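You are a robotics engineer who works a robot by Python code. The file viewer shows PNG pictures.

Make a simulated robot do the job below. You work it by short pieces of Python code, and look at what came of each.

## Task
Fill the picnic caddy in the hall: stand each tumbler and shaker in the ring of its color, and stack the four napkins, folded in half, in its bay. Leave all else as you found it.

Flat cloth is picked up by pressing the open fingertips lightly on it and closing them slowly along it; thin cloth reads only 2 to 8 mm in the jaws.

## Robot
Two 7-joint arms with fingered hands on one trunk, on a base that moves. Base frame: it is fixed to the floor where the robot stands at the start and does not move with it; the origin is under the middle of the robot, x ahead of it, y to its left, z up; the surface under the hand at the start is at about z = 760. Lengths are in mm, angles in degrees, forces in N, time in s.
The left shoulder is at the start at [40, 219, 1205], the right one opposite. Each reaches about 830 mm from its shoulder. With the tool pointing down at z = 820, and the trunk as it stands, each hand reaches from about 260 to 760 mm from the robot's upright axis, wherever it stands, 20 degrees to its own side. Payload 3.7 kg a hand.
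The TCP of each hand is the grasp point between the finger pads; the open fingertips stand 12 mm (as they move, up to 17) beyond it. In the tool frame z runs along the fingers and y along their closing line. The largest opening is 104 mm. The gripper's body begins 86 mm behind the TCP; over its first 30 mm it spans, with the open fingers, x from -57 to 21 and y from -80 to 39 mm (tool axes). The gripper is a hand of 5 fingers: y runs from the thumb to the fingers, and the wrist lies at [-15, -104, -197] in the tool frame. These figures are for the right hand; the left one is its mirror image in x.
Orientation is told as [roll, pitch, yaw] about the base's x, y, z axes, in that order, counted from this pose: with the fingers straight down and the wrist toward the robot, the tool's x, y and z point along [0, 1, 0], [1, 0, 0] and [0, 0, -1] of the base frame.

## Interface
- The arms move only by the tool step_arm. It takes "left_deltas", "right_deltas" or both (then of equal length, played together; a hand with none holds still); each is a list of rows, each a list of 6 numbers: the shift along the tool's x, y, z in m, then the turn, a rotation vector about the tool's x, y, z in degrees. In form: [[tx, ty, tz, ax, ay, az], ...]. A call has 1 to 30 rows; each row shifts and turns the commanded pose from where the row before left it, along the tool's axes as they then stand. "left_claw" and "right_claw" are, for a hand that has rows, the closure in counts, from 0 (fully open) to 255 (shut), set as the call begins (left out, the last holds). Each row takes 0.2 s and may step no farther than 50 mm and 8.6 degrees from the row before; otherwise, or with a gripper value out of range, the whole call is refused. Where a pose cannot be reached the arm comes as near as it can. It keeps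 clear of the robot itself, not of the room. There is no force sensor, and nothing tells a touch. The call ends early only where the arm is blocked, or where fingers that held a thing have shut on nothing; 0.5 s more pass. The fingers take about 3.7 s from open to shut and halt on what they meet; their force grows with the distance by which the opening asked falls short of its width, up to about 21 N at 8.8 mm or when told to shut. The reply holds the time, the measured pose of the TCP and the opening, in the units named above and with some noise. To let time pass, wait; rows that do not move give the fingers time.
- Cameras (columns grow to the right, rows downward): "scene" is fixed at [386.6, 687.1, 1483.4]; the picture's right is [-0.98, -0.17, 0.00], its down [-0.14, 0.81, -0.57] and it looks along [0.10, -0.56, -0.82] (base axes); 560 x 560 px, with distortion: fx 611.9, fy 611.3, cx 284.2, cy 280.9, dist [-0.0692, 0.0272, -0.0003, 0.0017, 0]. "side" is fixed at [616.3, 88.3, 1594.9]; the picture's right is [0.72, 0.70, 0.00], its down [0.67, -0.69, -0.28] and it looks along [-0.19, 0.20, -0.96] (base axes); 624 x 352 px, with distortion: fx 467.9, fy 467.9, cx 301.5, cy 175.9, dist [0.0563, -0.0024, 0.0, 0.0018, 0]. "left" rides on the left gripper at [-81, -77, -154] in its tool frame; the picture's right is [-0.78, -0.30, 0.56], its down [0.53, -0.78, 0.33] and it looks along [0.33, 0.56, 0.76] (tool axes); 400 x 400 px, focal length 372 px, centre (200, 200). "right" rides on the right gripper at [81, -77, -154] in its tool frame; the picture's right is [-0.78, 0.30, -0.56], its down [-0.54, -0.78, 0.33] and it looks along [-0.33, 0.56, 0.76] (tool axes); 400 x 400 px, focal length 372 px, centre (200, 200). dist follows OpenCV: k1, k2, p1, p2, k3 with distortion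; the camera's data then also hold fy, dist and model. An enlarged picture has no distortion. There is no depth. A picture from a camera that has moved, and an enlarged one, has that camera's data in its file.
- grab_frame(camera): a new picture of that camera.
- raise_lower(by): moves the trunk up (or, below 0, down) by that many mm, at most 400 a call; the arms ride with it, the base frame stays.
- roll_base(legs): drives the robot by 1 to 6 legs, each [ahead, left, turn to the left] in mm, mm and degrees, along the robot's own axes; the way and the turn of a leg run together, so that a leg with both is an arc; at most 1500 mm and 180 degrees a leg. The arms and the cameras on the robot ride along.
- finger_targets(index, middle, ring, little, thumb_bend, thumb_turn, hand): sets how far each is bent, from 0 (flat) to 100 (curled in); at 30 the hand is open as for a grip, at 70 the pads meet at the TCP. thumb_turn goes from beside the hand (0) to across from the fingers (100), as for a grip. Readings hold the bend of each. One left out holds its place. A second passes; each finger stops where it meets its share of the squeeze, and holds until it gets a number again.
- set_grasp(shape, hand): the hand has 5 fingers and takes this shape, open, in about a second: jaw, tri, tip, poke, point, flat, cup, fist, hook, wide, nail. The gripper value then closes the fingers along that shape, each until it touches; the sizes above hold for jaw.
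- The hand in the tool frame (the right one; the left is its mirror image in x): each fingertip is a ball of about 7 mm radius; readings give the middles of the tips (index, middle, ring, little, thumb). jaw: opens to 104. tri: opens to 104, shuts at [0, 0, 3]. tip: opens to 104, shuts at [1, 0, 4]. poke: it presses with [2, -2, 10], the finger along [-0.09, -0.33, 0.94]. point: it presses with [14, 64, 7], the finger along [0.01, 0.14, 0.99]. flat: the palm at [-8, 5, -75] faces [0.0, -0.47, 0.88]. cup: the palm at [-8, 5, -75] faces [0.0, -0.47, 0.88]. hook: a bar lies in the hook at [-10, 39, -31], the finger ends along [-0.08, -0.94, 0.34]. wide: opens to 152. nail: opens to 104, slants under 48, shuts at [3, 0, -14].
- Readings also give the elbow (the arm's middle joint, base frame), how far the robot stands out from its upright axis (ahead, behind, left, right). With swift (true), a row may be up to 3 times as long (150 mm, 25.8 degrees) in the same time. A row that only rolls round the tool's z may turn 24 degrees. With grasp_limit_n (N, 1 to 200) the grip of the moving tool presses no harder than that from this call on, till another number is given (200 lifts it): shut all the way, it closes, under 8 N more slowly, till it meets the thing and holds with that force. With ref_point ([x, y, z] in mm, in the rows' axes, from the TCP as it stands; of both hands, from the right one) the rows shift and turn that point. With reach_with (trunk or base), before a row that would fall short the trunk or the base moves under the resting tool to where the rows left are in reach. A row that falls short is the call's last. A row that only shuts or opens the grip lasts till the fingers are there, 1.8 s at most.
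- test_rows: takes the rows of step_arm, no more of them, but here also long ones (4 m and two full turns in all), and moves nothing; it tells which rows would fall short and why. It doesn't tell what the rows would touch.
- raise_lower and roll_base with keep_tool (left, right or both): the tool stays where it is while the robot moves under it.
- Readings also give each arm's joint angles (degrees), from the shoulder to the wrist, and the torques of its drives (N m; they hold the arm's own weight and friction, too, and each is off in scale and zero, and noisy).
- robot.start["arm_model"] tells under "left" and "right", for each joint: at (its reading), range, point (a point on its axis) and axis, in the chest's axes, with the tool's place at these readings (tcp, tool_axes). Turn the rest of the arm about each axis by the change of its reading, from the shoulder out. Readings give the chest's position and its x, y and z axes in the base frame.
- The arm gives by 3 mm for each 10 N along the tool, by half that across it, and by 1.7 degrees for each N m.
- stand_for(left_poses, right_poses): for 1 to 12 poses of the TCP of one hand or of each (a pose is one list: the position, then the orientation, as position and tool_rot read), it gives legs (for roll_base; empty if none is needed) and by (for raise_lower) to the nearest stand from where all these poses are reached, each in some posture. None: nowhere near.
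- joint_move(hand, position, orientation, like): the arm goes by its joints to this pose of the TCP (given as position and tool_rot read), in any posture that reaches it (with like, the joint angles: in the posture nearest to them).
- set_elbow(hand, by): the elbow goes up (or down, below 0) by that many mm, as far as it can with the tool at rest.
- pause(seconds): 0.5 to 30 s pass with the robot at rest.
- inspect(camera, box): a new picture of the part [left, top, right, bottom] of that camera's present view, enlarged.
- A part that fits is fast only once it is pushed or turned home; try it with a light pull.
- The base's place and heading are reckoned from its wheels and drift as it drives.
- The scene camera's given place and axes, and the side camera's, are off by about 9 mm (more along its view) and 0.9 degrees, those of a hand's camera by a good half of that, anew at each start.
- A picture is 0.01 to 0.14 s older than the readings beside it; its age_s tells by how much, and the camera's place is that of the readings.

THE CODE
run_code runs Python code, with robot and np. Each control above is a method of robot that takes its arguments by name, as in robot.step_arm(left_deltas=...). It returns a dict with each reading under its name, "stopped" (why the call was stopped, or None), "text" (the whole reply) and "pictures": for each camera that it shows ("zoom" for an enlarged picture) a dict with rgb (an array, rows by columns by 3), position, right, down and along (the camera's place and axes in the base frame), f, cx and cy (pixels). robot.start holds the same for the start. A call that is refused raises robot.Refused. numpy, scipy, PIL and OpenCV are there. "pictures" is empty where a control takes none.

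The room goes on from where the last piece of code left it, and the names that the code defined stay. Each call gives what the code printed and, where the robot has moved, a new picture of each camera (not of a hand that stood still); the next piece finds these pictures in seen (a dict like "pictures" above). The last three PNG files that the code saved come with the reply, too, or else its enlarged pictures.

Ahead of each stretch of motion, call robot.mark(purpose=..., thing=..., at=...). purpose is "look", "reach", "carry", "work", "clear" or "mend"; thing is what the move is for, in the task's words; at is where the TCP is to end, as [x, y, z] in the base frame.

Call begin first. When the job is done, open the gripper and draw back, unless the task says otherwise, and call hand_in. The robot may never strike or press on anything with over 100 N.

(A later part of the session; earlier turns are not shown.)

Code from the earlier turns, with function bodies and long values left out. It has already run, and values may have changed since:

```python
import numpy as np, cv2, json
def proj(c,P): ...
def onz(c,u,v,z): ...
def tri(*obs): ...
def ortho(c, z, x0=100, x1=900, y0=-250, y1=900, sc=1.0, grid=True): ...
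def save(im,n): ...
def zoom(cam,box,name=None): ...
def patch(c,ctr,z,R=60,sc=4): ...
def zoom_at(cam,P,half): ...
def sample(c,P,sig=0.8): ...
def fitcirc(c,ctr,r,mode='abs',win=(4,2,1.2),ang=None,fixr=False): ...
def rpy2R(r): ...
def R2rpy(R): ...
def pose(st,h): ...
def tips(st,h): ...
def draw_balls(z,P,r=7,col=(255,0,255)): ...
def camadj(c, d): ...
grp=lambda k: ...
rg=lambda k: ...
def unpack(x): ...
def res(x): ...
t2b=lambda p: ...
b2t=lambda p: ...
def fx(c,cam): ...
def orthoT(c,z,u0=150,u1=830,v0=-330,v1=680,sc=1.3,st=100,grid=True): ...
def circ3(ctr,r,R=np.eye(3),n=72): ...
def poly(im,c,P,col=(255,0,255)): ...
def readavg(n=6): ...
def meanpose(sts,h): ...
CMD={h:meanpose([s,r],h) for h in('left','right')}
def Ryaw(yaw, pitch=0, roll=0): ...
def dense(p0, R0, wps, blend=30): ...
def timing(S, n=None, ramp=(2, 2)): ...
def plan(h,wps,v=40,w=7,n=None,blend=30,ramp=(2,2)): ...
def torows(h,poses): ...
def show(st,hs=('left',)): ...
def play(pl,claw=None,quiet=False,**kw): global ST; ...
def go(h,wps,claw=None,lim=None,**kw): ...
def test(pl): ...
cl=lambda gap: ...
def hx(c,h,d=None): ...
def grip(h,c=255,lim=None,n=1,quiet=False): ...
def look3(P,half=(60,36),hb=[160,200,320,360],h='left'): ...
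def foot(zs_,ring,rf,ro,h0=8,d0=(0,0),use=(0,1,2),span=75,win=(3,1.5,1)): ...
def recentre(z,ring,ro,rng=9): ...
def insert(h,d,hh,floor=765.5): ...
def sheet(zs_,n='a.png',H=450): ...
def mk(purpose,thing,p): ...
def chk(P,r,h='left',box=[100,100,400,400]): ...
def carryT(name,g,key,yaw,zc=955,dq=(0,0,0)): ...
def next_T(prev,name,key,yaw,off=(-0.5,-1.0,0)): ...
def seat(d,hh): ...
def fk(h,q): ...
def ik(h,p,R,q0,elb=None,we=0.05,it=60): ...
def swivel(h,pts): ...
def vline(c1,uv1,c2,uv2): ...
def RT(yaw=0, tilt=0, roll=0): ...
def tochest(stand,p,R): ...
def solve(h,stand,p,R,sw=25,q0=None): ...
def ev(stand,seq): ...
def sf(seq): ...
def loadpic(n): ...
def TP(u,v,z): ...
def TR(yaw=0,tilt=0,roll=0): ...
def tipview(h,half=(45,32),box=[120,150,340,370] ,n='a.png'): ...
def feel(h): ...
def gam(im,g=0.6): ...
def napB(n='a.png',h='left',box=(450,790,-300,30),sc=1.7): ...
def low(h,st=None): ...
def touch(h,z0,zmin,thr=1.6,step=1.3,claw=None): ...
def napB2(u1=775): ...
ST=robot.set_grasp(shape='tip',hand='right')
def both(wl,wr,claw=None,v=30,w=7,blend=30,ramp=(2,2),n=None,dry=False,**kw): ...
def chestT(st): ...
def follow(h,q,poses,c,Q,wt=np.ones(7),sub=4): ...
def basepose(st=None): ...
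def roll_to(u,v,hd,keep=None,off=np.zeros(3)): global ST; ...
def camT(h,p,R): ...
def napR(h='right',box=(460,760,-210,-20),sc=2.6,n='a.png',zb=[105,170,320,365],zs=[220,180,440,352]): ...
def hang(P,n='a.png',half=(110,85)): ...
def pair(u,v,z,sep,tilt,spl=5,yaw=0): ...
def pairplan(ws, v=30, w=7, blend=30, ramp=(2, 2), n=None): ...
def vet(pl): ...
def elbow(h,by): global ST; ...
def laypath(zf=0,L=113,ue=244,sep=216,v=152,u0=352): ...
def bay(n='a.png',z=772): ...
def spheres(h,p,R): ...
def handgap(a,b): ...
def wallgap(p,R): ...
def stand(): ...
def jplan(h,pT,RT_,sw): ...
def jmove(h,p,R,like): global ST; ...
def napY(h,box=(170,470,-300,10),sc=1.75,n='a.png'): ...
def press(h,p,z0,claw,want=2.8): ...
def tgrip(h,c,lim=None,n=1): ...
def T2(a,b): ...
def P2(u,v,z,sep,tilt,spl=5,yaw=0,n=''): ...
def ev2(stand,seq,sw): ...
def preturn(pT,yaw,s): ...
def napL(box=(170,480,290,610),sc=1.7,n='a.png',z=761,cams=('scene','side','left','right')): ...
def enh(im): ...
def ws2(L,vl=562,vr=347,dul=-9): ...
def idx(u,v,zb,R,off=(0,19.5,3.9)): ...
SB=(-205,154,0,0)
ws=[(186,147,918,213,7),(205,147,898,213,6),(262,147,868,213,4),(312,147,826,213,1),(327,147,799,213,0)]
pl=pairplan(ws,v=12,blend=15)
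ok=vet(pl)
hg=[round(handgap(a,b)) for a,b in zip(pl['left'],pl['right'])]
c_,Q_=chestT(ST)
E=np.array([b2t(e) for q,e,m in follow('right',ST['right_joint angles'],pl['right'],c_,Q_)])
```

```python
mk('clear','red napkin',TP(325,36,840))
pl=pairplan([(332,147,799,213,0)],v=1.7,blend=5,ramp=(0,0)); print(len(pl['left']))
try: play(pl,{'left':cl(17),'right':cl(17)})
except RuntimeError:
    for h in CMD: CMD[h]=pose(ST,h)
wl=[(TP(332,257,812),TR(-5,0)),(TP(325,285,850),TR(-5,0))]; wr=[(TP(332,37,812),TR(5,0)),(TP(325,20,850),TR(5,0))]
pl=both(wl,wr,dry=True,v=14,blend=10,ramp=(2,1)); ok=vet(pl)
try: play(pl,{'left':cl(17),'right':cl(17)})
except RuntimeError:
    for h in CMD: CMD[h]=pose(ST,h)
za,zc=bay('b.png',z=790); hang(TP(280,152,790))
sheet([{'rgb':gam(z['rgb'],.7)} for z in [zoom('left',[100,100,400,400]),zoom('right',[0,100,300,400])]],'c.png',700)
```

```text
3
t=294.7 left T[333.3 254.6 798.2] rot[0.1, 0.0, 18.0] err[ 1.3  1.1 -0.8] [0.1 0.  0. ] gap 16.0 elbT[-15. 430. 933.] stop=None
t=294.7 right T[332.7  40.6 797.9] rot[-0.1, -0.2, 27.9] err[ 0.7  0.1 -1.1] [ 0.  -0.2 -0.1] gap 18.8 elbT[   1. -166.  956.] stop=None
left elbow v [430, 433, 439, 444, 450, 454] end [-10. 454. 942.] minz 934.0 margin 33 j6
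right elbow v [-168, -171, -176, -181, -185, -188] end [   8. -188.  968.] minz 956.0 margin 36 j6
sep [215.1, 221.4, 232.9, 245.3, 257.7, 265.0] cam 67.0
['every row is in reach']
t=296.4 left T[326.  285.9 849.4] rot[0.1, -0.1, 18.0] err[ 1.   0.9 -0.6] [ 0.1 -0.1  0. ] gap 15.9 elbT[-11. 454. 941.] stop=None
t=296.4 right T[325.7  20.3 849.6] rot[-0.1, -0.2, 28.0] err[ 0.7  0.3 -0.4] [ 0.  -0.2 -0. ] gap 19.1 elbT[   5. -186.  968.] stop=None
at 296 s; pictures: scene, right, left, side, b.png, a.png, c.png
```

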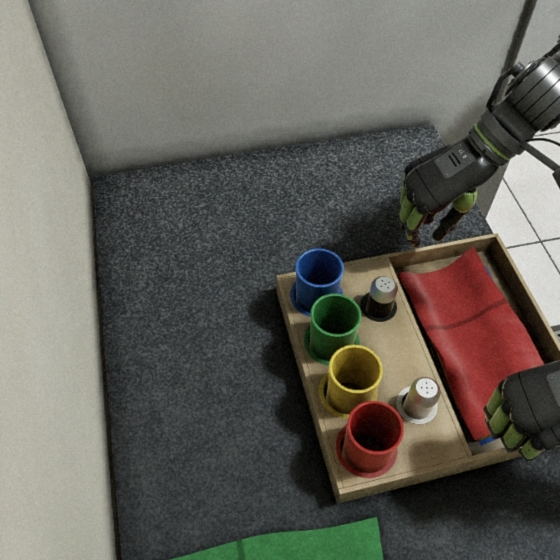

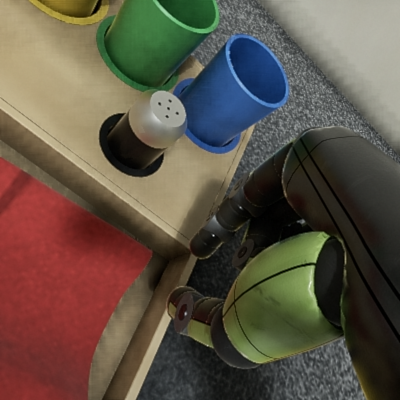

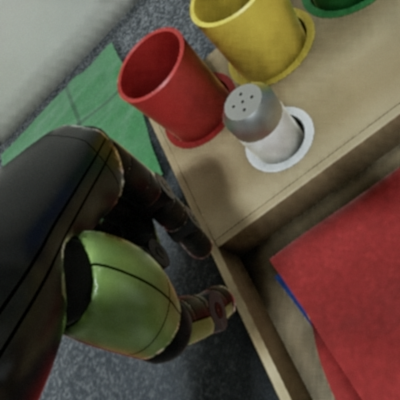

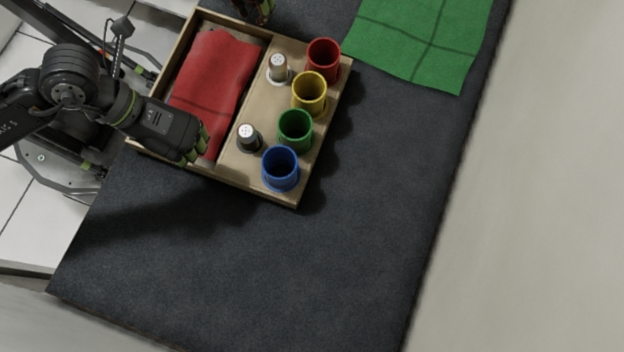

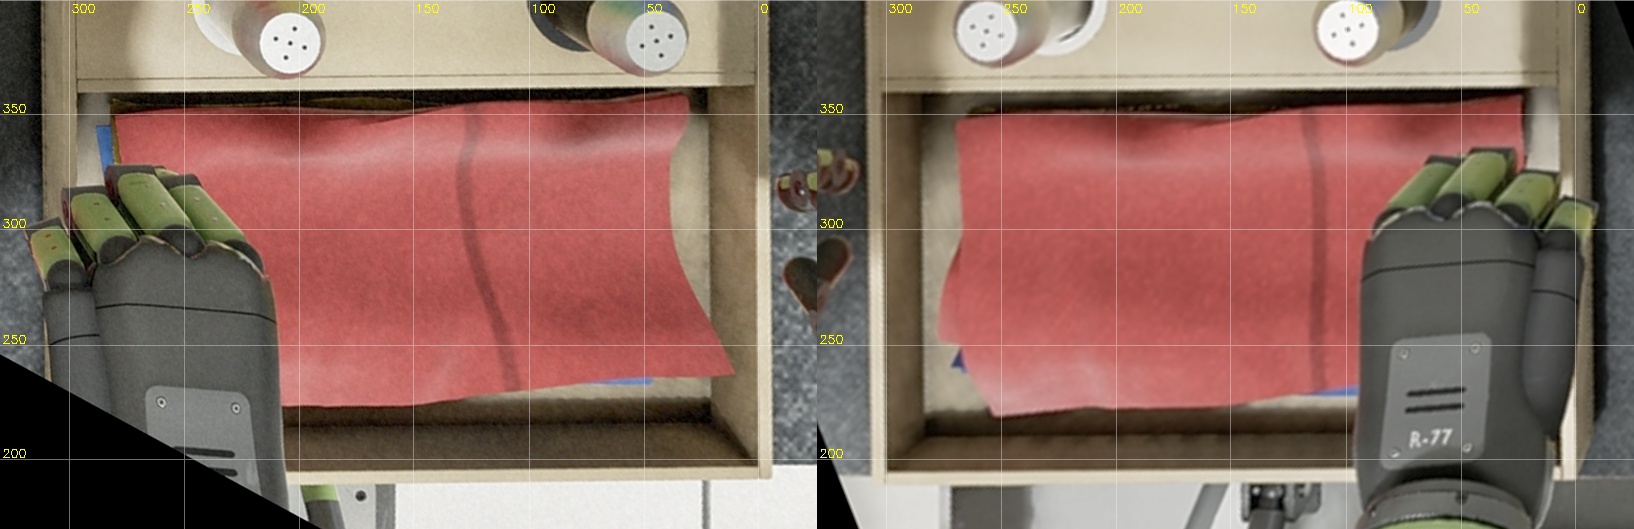

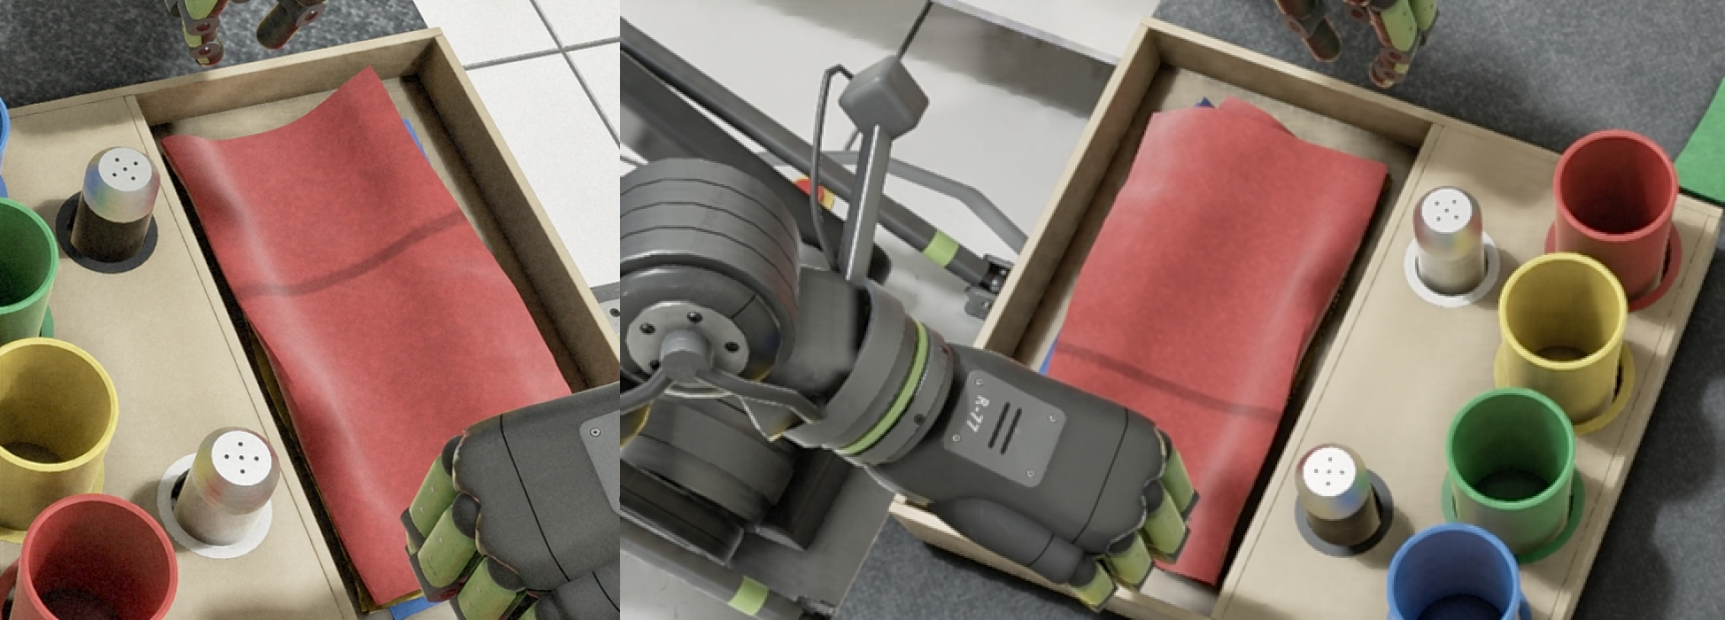

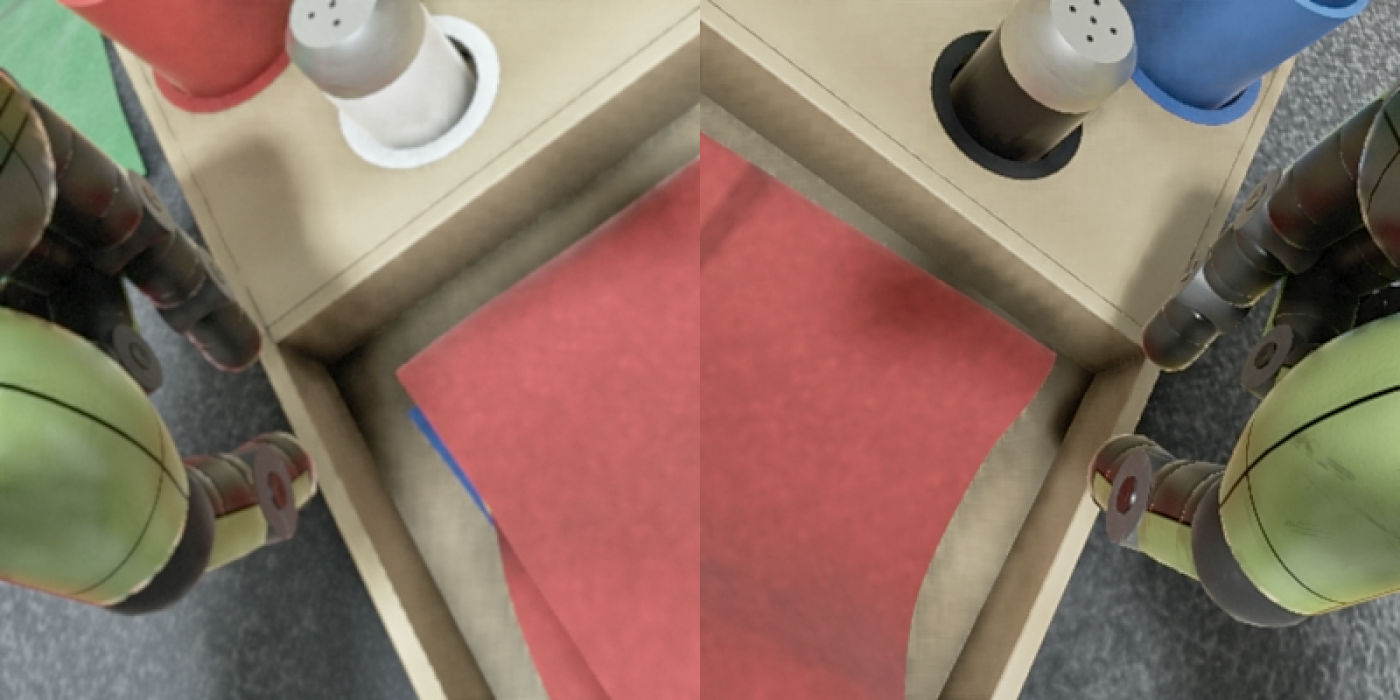

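```python
def stripeprof(za,zc,v0=95,v1=150,us=range(225,356,8)):
    out=[]
    def vs(c,z):
        im=orthoT(c,z,200,380,v0,v1,4,50,grid=False).astype(np.float32).sum(2); im=cv2.GaussianBlur(im,(0,0),3)-cv2.GaussianBlur(im,(0,0),20)
        return lambda u: v1-np.argmin(im[int((380-u)*4),12:-12])/4-3
    fa,fb=vs(za,790),vs(zc,790)
    Ca,Cb=b2t(np.array(za['position'])),b2t(np.array(zc['position']))
    for u in us:
        best=None; Pa=np.array([u,fa(u),790.])
        for z in np.arange(760,830,.5):
            P=Ca+(Pa-Ca)*(z-Ca[2])/(790-Ca[2]); Q=Cb+(P-Cb)*(790-Cb[2])/(z-Cb[2])
            if not 202<Q[0]<378: continue
            e=abs(fb(Q[0])-Q[1])
            if best is None or e<best[0]: best=(e,P)
        out.append(np.r_[best[1],best[0]])
    return np.array(out)
print(stripeprof(za,zc,us=range(232,352,8)).round(1))
lz=hx(zoom('left',[100,100,400,400]),'left'); B=fx(zoom_at('side',TP(280,152,790),85),'side'); kb=B['rgb'].shape[0]/620; kl=lz['rgb'].shape[0]/700
for nm,a,b in [('nose left',(1386-620,165),(398,373)),('cross',(1290-620,137),(500,535))]:
    P,e=tri((B,a[0]*kb,a[1]*kb),(lz,b[0]*kl,b[1]*kl)); print(nm,b2t(P).round(1),e)
```

```text
[[235.2 108.5 795.5   0.1]
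 [242.8 110.4 795.    0.1]
 [249.1 113.3 792.    0. ]
 [257.1 113.1 792.    0. ]
 [261.9 113.1 786.    0.2]
 [270.4 114.9 787.    0.2]
 [274.4 115.1 779.    0.2]
 [281.5 116.8 777.    0.2]
 [288.2 118.1 774.    0.2]
 [295.  117.1 771.    0.1]
 [303.5 119.4 771.5   0.1]
 [310.1 118.1 768.    0. ]
 [319.7 119.9 771.    0.2]
 [330.7 119.6 777.5   0.2]
 [339.8 121.2 780.    0.2]]
nose left [342.3 276.  774.9] [1.2, 1.2]
cross [289.8 270.9 780.5] [0.2, 0.2]
at 296 s; pictures: 676_zoom.png, 677_zoom.png
```

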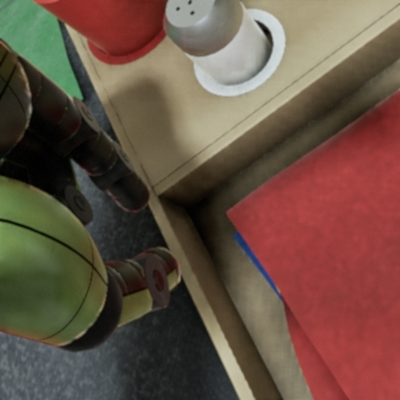

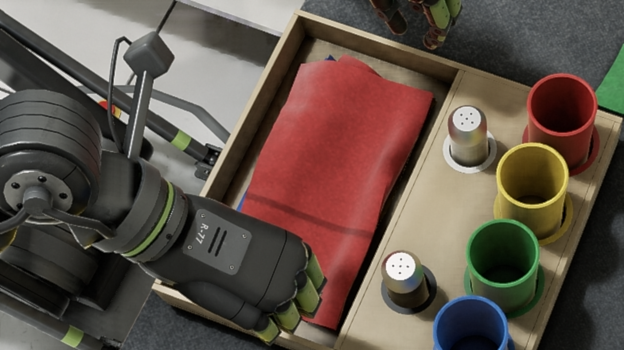

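```python
RB=TR(-6,8); oth=(0,-10.5,3.5)
w1=[idx(290,262,822,TR(-6,4),oth),idx(266,238,800,RB,oth),idx(268,238,783.5,RB,oth)]
w2=[idx(277,240.5,779,RB,oth),idx(286,243,775.3,RB,oth)]
p1=plan('left',w1,v=16,blend=10,ramp=(1,2)); print([round(handgap(a,CMD['right'])) for a in p1])
mk('work','red napkin',idx(304,248,771,RB,oth)[0])
play({'left':p1+[idx(272,239,781,RB,oth),idx(277,240.5,778.7,RB,oth),idx(282,242,776.6,RB,oth),idx(287,243.3,774.8,RB,oth)]},{'left':cl(7)})
feel('left'); print(low('left'),b2t(tips(ST,'left')[[0,4]]).round(1))
za,zc=bay('b.png',z=790)
sheet([{'rgb':gam(z['rgb'],.7)} for z in [zoom('side',[150,5,280,110]),zoom('left',[100,100,400,400])]],'c.png',620)
```

```text
[65, 53, 44, 48, 58, 69, 74, 76]
t=299.1 left T[297.6 243.7 786.3] rot[0.0, -8.1, 16.9] err[ 0.7  1.4 -0.4] [ 1.2 -8.  16.9] gap 4.5 elbT[-62. 450. 916.] stop=None
left cmd z 786.7 ez -0.4 [10.5, -0.86, 3.71, 5.71, -0.51, 0.79, -0.05] [[-0.4, 10.8, 4.9], [8.6, -3.2, -47.5], [-0.4, -12.4, 3.6]] [0.0, -8.1, 16.9] 4.5
bottoms idx 777.5 thumb 772.5 [[309.2 245.4 784.5]
 [286.9 241.  779.5]]
at 299 s; pictures: scene, left, side, b.png, c.png
```

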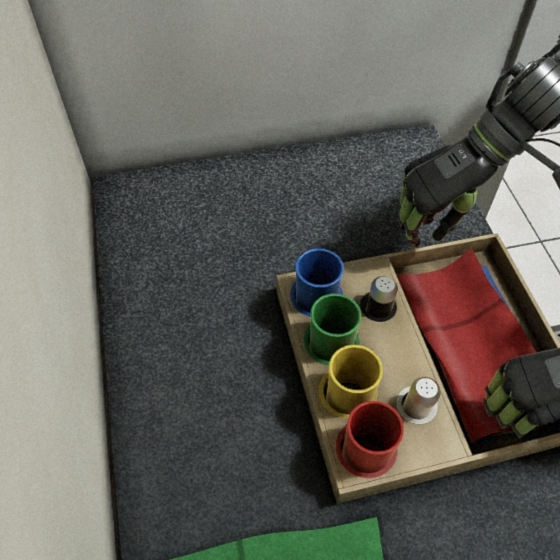

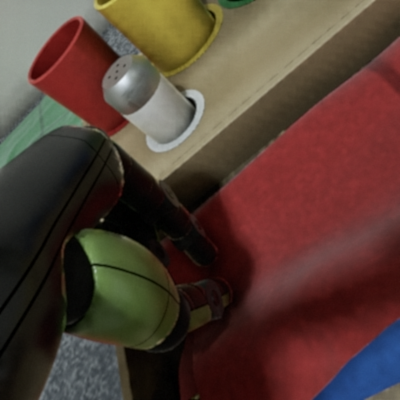

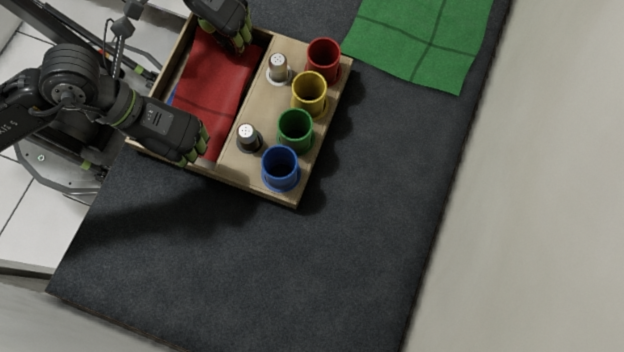

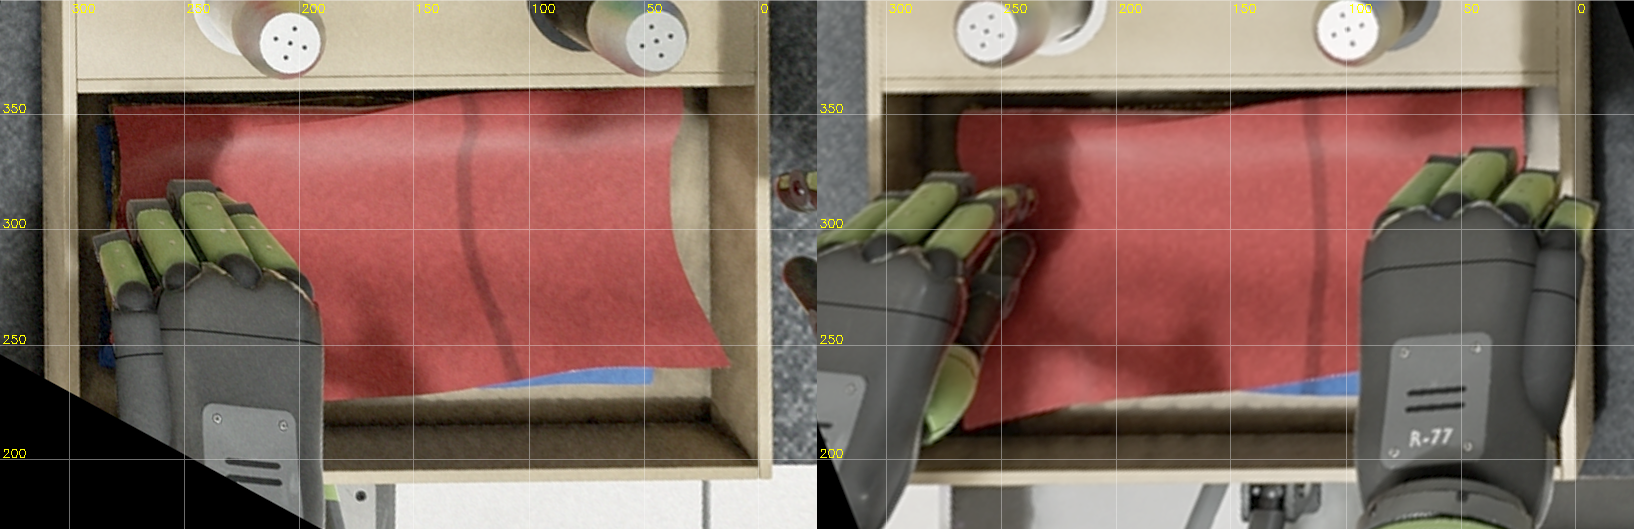

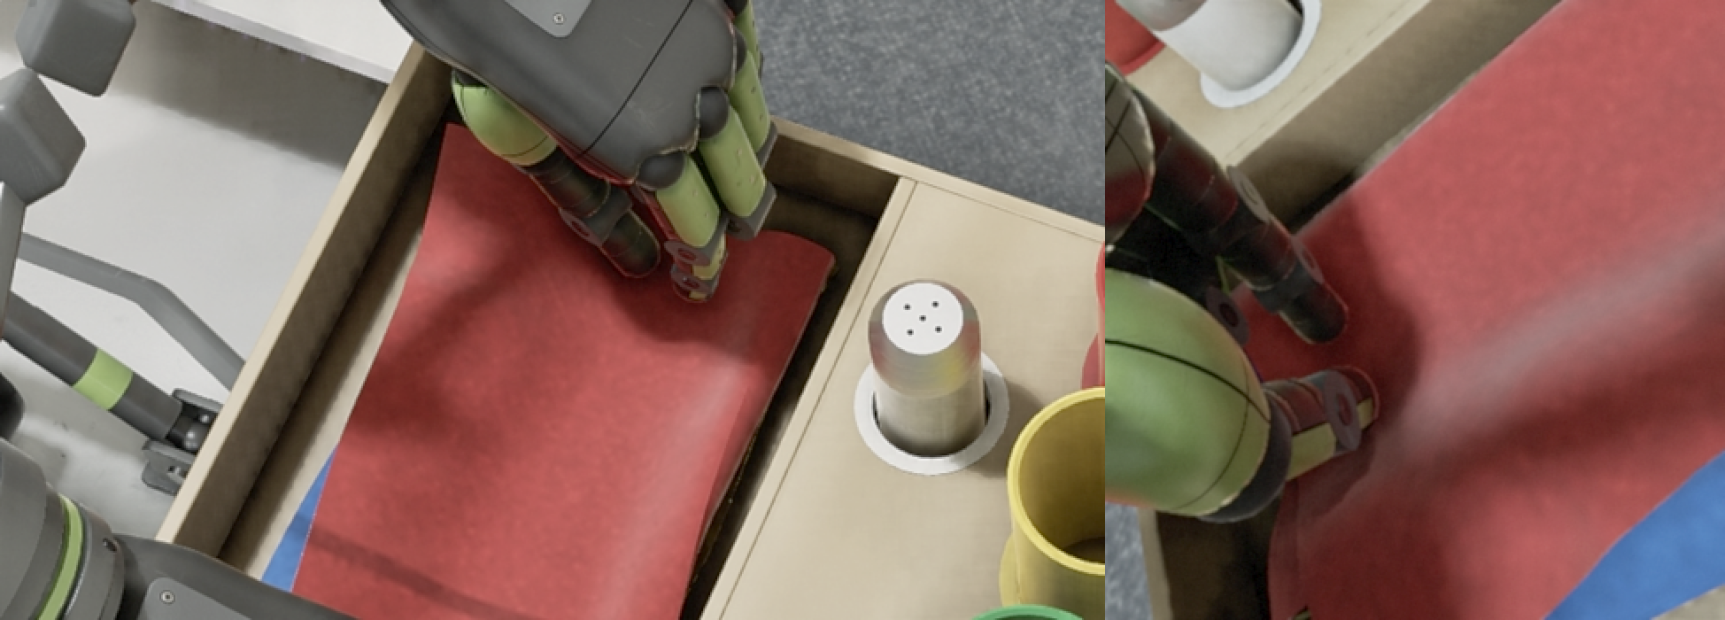

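```python
RBR=RB.copy(); RB=np.array([[0,1,0],[1,0,0],[0,0,-1.]])
show(ST,['left','right']); print(low('left'),b2t(tips(ST,'left')[[0,4]]).round(1)); print(np.allclose(RBR,TR(-6,8)))
zs=[zoom('scene',[440,330,560,480]),zoom('side',[170,5,270,80]),zoom('left',[150,220,330,400])]
sheet([{'rgb':gam(z['rgb'],.55)} for z in zs],'a.png',520)
print(stripeprof(za,zc,us=range(240,360,10)).round(1))
```

```text
t=299.1 left T[297.6 243.7 786.3] rot[0.0, -8.1, 16.9] err[ 0.7  1.4 -0.4] [ 0.  -0.1 -0.1] gap 4.5 elbT[-62. 450. 916.] stop=None
t=299.1 right T[325.8  20.2 849.2] rot[-0.1, -0.2, 28.0] err[ 0.8  0.2 -0.8] [ 0.  -0.2 -0. ] gap 19.1 elbT[   5. -186.  968.] stop=None
bottoms idx 776.0 thumb 774.0 [[308.9 242.1 783. ]
 [285.8 244.6 781. ]]
True
[[245.1 110.4 799.    0.2]
 [253.3 113.2 796.    0. ]
 [259.5 115.5 789.    0.1]
 [266.6 114.9 783.5   0.2]
 [273.9 116.3 778.    0. ]
 [281.4 115.3 772.5   0.1]
 [290.7 118.4 770.5   0. ]
 [299.8 117.9 768.    0. ]
 [312.6 118.9 773.5   0. ]
 [320.9 119.4 769.    0.2]
 [335.6 119.1 779.5   0. ]
 [360.6 137.1 816.    0. ]]
at 299 s; pictures: a.png
```

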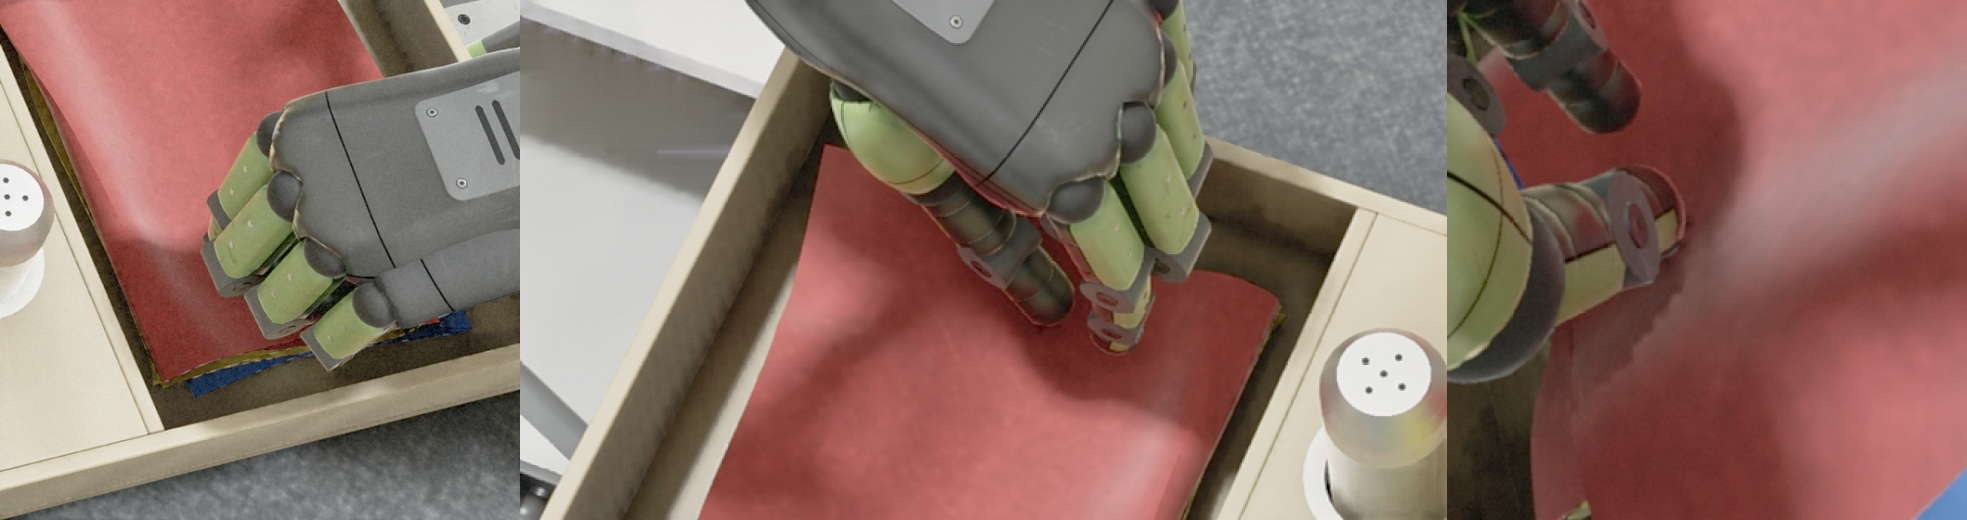

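```python
RS=TR(-6,15); oth=(0,-12,3.5)
mk('work','red napkin',idx(312,251,769,RS,oth)[0])
play({'left':[idx(288,244,772.3,TR(-6,12),oth),idx(289,244.3,769.2,RS,oth)]},{'left':cl(7)},quiet=True); feel('left'); print(low('left'))
ez=ST['left_position'][2]-CMD['left'][0][2]
zb=769.2 if ez>0.6 else 768.0
play({'left':[idx(u,244.3+(u-289)*.28,zb,RS,oth) for u in (291,295,300,305,309,311)]},{'left':cl(7)})
feel('left'); print(low('left'),b2t(tips(ST,'left')[[0,4]]).round(1))
za,zc=bay('b.png',z=790)
sheet([{'rgb':gam(z['rgb'],.6)} for z in [zoom('scene',[440,330,560,480]),zoom('side',[150,5,280,110]),zoom('left',[100,100,400,400])]],'c.png',520)
```

```text
left cmd z 782.7 ez 1.2 [8.87, 0.55, 3.44, 4.41, -0.42, 0.4, -0.19] [[-0.4, 10.8, 4.9], [8.6, -3.2, -47.5], [0.1, -11.8, 3.2]] [-0.1, -15.1, 17.0] 4.6
bottoms idx 775.0 thumb 770.7
t=301.8 left T[322.  250.1 783.8] rot[0.0, -15.0, 17.0] err[0.4 0.7 1.1] [-0.  0.  0.] gap 3.8 elbT[-66. 452. 916.] stop=None
left cmd z 782.7 ez 1.1 [9.24, 0.61, 3.88, 4.19, -0.61, 0.51, -0.13] [[-0.4, 10.8, 4.9], [8.6, -3.2, -47.5], [0.2, -11.0, 4.0]] [0.0, -15.0, 17.0] 3.8
bottoms idx 774.9 thumb 770.1 [[333.6 248.4 781.9]
 [312.5 251.3 777.1]]
at 302 s; pictures: scene, left, side, b.png, c.png
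```

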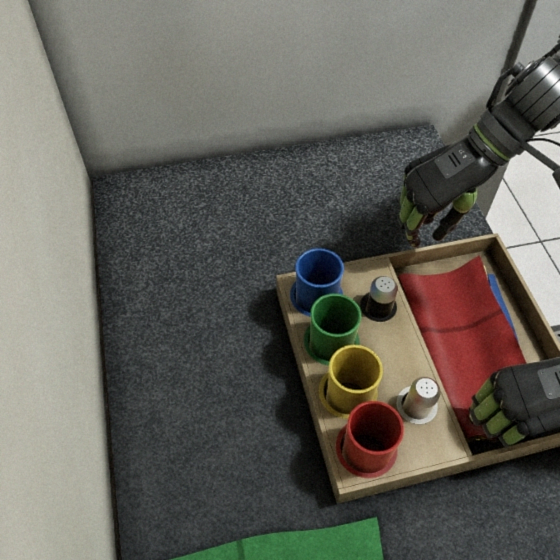

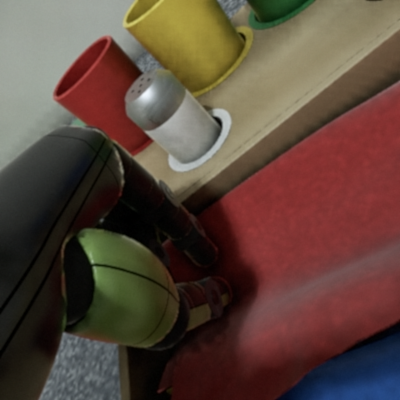

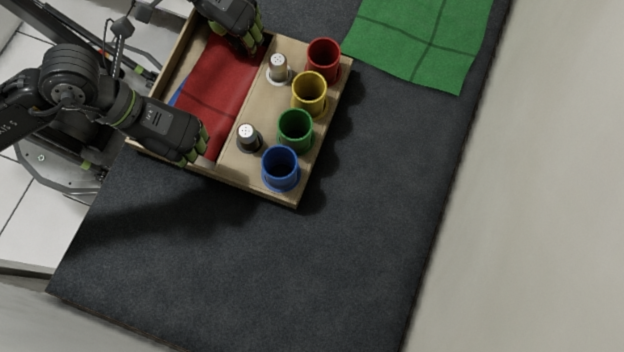

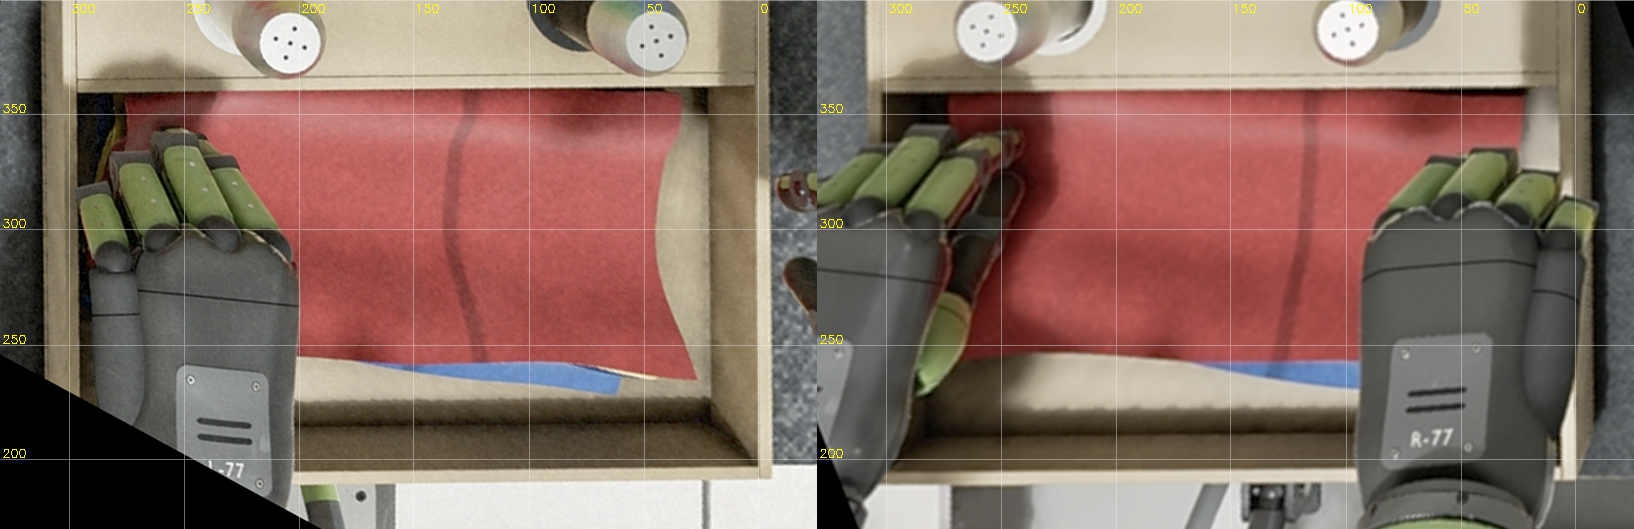

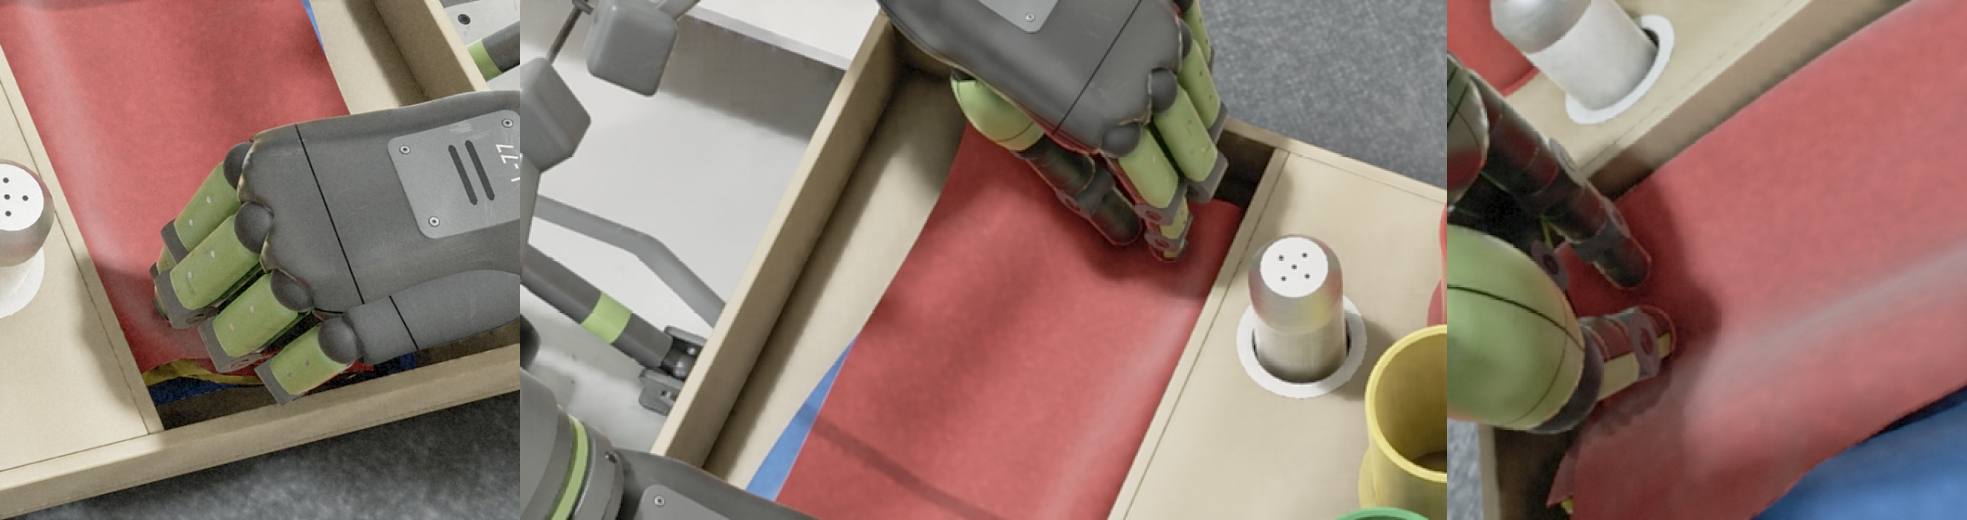

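```python
mk('mend','napkins',idx(288,244,769.2,RS,oth)[0])
RLs,RRs=TR(-14,12),TR(14,10)
wl=[idx(300,247.6,769.2,TR(-10,14),oth),idx(288,244.3,769.2,RLs,oth)]
wr=[idx(308,45,812,TR(12,6),oth),idx(305,58,790,RRs,oth),idx(305,60,774,RRs,oth)]
pl=both(wl,wr,dry=True,v=13,blend=10,ramp=(2,2)); ok=vet(pl); hg=[round(handgap(a,b)) for a,b in zip(pl['left'],pl['right'])]; print(hg)
if ok and min(hg)>=10:
    play(pl,{'left':cl(7),'right':cl(7)})
    for h in CMD: feel(h); print(low(h),b2t(tips(ST,h)[[0,4]]).round(1))
    za,zc=bay('b.png',z=785)
```

```text
left elbow v [451, 454, 458, 462, 466, 469, 472, 473] end [-65. 473. 923.] minz 916.0 margin 40 j2
right elbow v [-187, -187, -187, -188, -186, -184, -182, -180] end [ -31. -180.  940.] minz 940.0 margin 37 j6
sep [235.1, 225.6, 213.5, 201.9, 192.0, 184.1, 180.7, 179.8] cam 76.0
['every row is in reach']
[86, 76, 65, 54, 43, 35, 33, 32]
t=303.8 left T[299.8 242.5 782.6] rot[0.0, -12.0, 8.9] err[1.1 0.9 0.5] [-0.  -0.  -0.1] gap 6.0 elbT[-65. 473. 923.] stop=None
t=303.8 right T[316.2  63.1 785.8] rot[0.1, -10.0, 36.9] err[ 0.3  0.4 -0.7] [ 0.1  0.1 -0.1] gap 7.6 elbT[ -35. -179.  941.] stop=None
left cmd z 782.1 ez 0.5 [8.96, 0.69, 3.46, 4.98, -0.04, 0.38, -0.13] [[-0.4, 10.8, 4.9], [8.6, -3.2, -47.5], [1.4, -10.7, 3.0]] [0.0, -12.0, 8.9] 6.0
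bottoms idx 773.1 thumb 770.4 [[310.9 239.3 780.1]
 [290.6 246.3 777.4]]
right cmd z 786.5 ez -0.7 [14.22, 0.66, 5.2, 4.54, -0.5, 0.78, 0.11] [[1.2, 10.1, 4.3], [-9.0, -3.5, -47.0], [0.0, -11.3, 2.2]] [0.1, -10.0, 36.9] 7.6
bottoms idx 776.3 thumb 774.7 [[326.3  66.8 783.3]
 [305.7  60.5 781.7]]
at 304 s; pictures: scene, right, left, side, b.png
```

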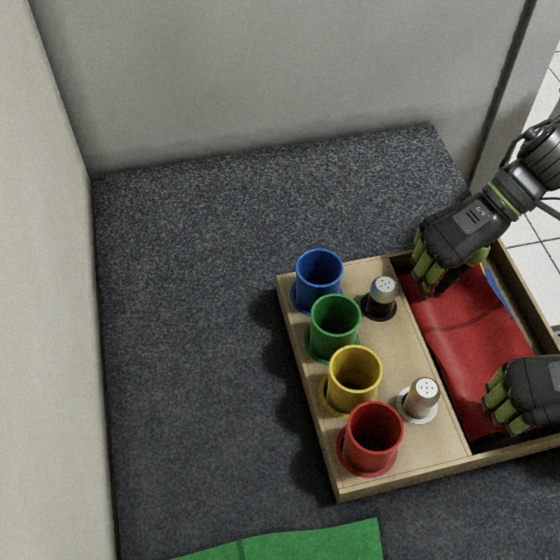

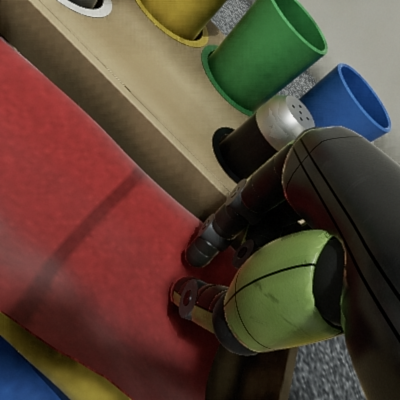

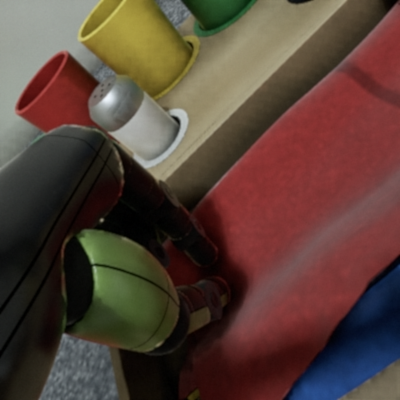

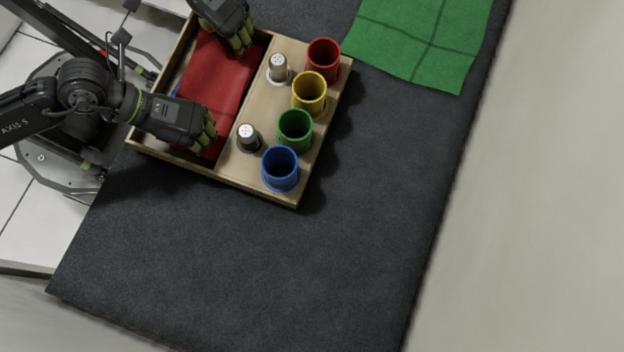

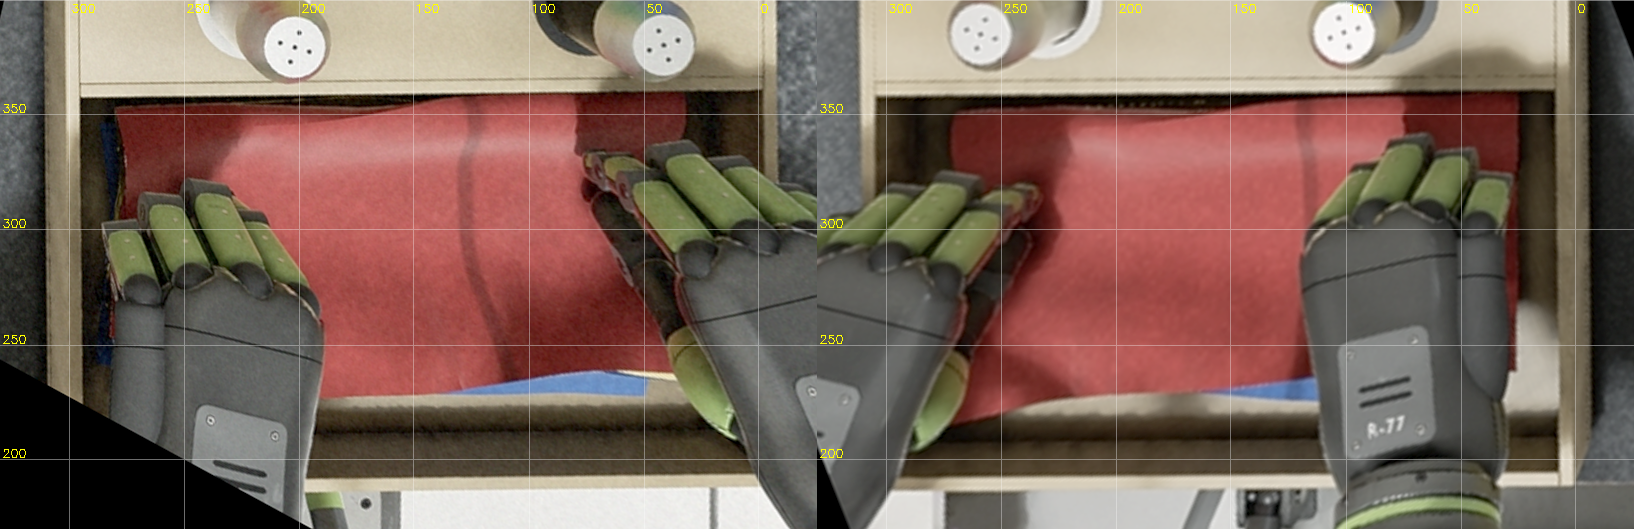

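```python
play({'right':[idx(305,60,771,RRs,oth),idx(305,60,768.3,RRs,oth)],'left':[idx(288,244.3,769.0,RLs,oth)]*2},{'left':cl(7),'right':cl(7)},quiet=True)
feel('right'); print(low('right')); zr_=768.3
for _ in range(2):
    e=ST['right_position'][2]-CMD['right'][0][2]
    if e>0.7: break
    zr_-=1.5; play({'right':[idx(305,60,zr_,RRs,oth)]},{'right':cl(7)},quiet=True); feel('right'); print(low('right'))
mk('mend','napkins',idx(271,244.3,769,RLs,oth)[0])
ds=(2,6,10.5,14.5,17)
play({'left':[idx(288-d,244.3-d*.1,769.0,RLs,oth) for d in ds],'right':[idx(305-d*1.15,60-d*.1,zr_,RRs,oth) for d in ds]},{'left':cl(7),'right':cl(7)})
for h in CMD: feel(h); print(low(h),b2t(tips(ST,h)[[0,4]]).round(1))
za,zc=bay('b.png',z=780)
sheet([{'rgb':gam(z['rgb'],.6)} for z in [zoom('left',[100,100,400,400]),zoom('right',[0,100,300,400])]],'c.png',620)
```

```text
right cmd z 780.8 ez 0.2 [13.53, 0.43, 4.66, 4.23, -0.34, 0.53, 0.06] [[1.2, 10.1, 4.3], [-9.0, -3.5, -47.0], [0.0, -11.3, 2.2]] [0.1, -10.0, 36.9] 7.5
bottoms idx 771.5 thumb 769.9
right cmd z 779.3 ez 0.7 [13.06, 0.48, 4.29, 3.43, -0.19, 0.42, 0.02] [[1.2, 10.1, 4.3], [-9.0, -3.5, -47.0], [-0.3, -9.5, 2.1]] [0.1, -10.1, 36.9] 8.6
bottoms idx 770.5 thumb 769.3
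right cmd z 777.8 ez 2.4 [10.92, 0.24, 3.52, 2.77, -0.21, 0.12, 0.02] [[1.2, 10.1, 4.3], [-9.0, -3.5, -47.0], [0.7, -11.2, 2.2]] [0.1, -10.1, 36.9] 7.4
bottoms idx 770.7 thumb 769.1
t=307.3 left T[282.3 241.3 783.1] rot[0.0, -12.0, 8.9] err[0.6 1.3 1.2] [-0.  -0.  -0.1] gap 4.0 elbT[-78. 476. 920.] stop=None
t=307.3 right T[297.6  61.4 780. ] rot[0.1, -10.2, 36.8] err[1.2 0.4 2.2] [ 0.2 -0.1 -0.2] gap 8.5 elbT[ -50. -184.  936.] stop=None
left cmd z 781.9 ez 1.2 [7.54, 1.11, 2.78, 3.79, 0.06, 0.11, -0.12] [[-0.4, 10.8, 4.9], [8.6, -3.2, -47.5], [0.1, -11.2, 2.3]] [0.0, -12.0, 8.9] 4.0
bottoms idx 773.6 thumb 771.5 [[293.5 238.1 780.6]
 [272.2 243.9 778.5]]
right cmd z 777.8 ez 2.2 [9.63, 0.51, 2.83, 2.74, 0.1, -0.11, -0.02] [[1.2, 10.1, 4.3], [-9.0, -3.5, -47.0], [0.7, -11.2, 2.2]] [0.1, -10.2, 36.8] 8.5
bottoms idx 770.6 thumb 768.9 [[307.7  65.1 777.6]
 [287.1  59.6 775.9]]
at 307 s; pictures: scene, right, left, side, b.png, c.png
```

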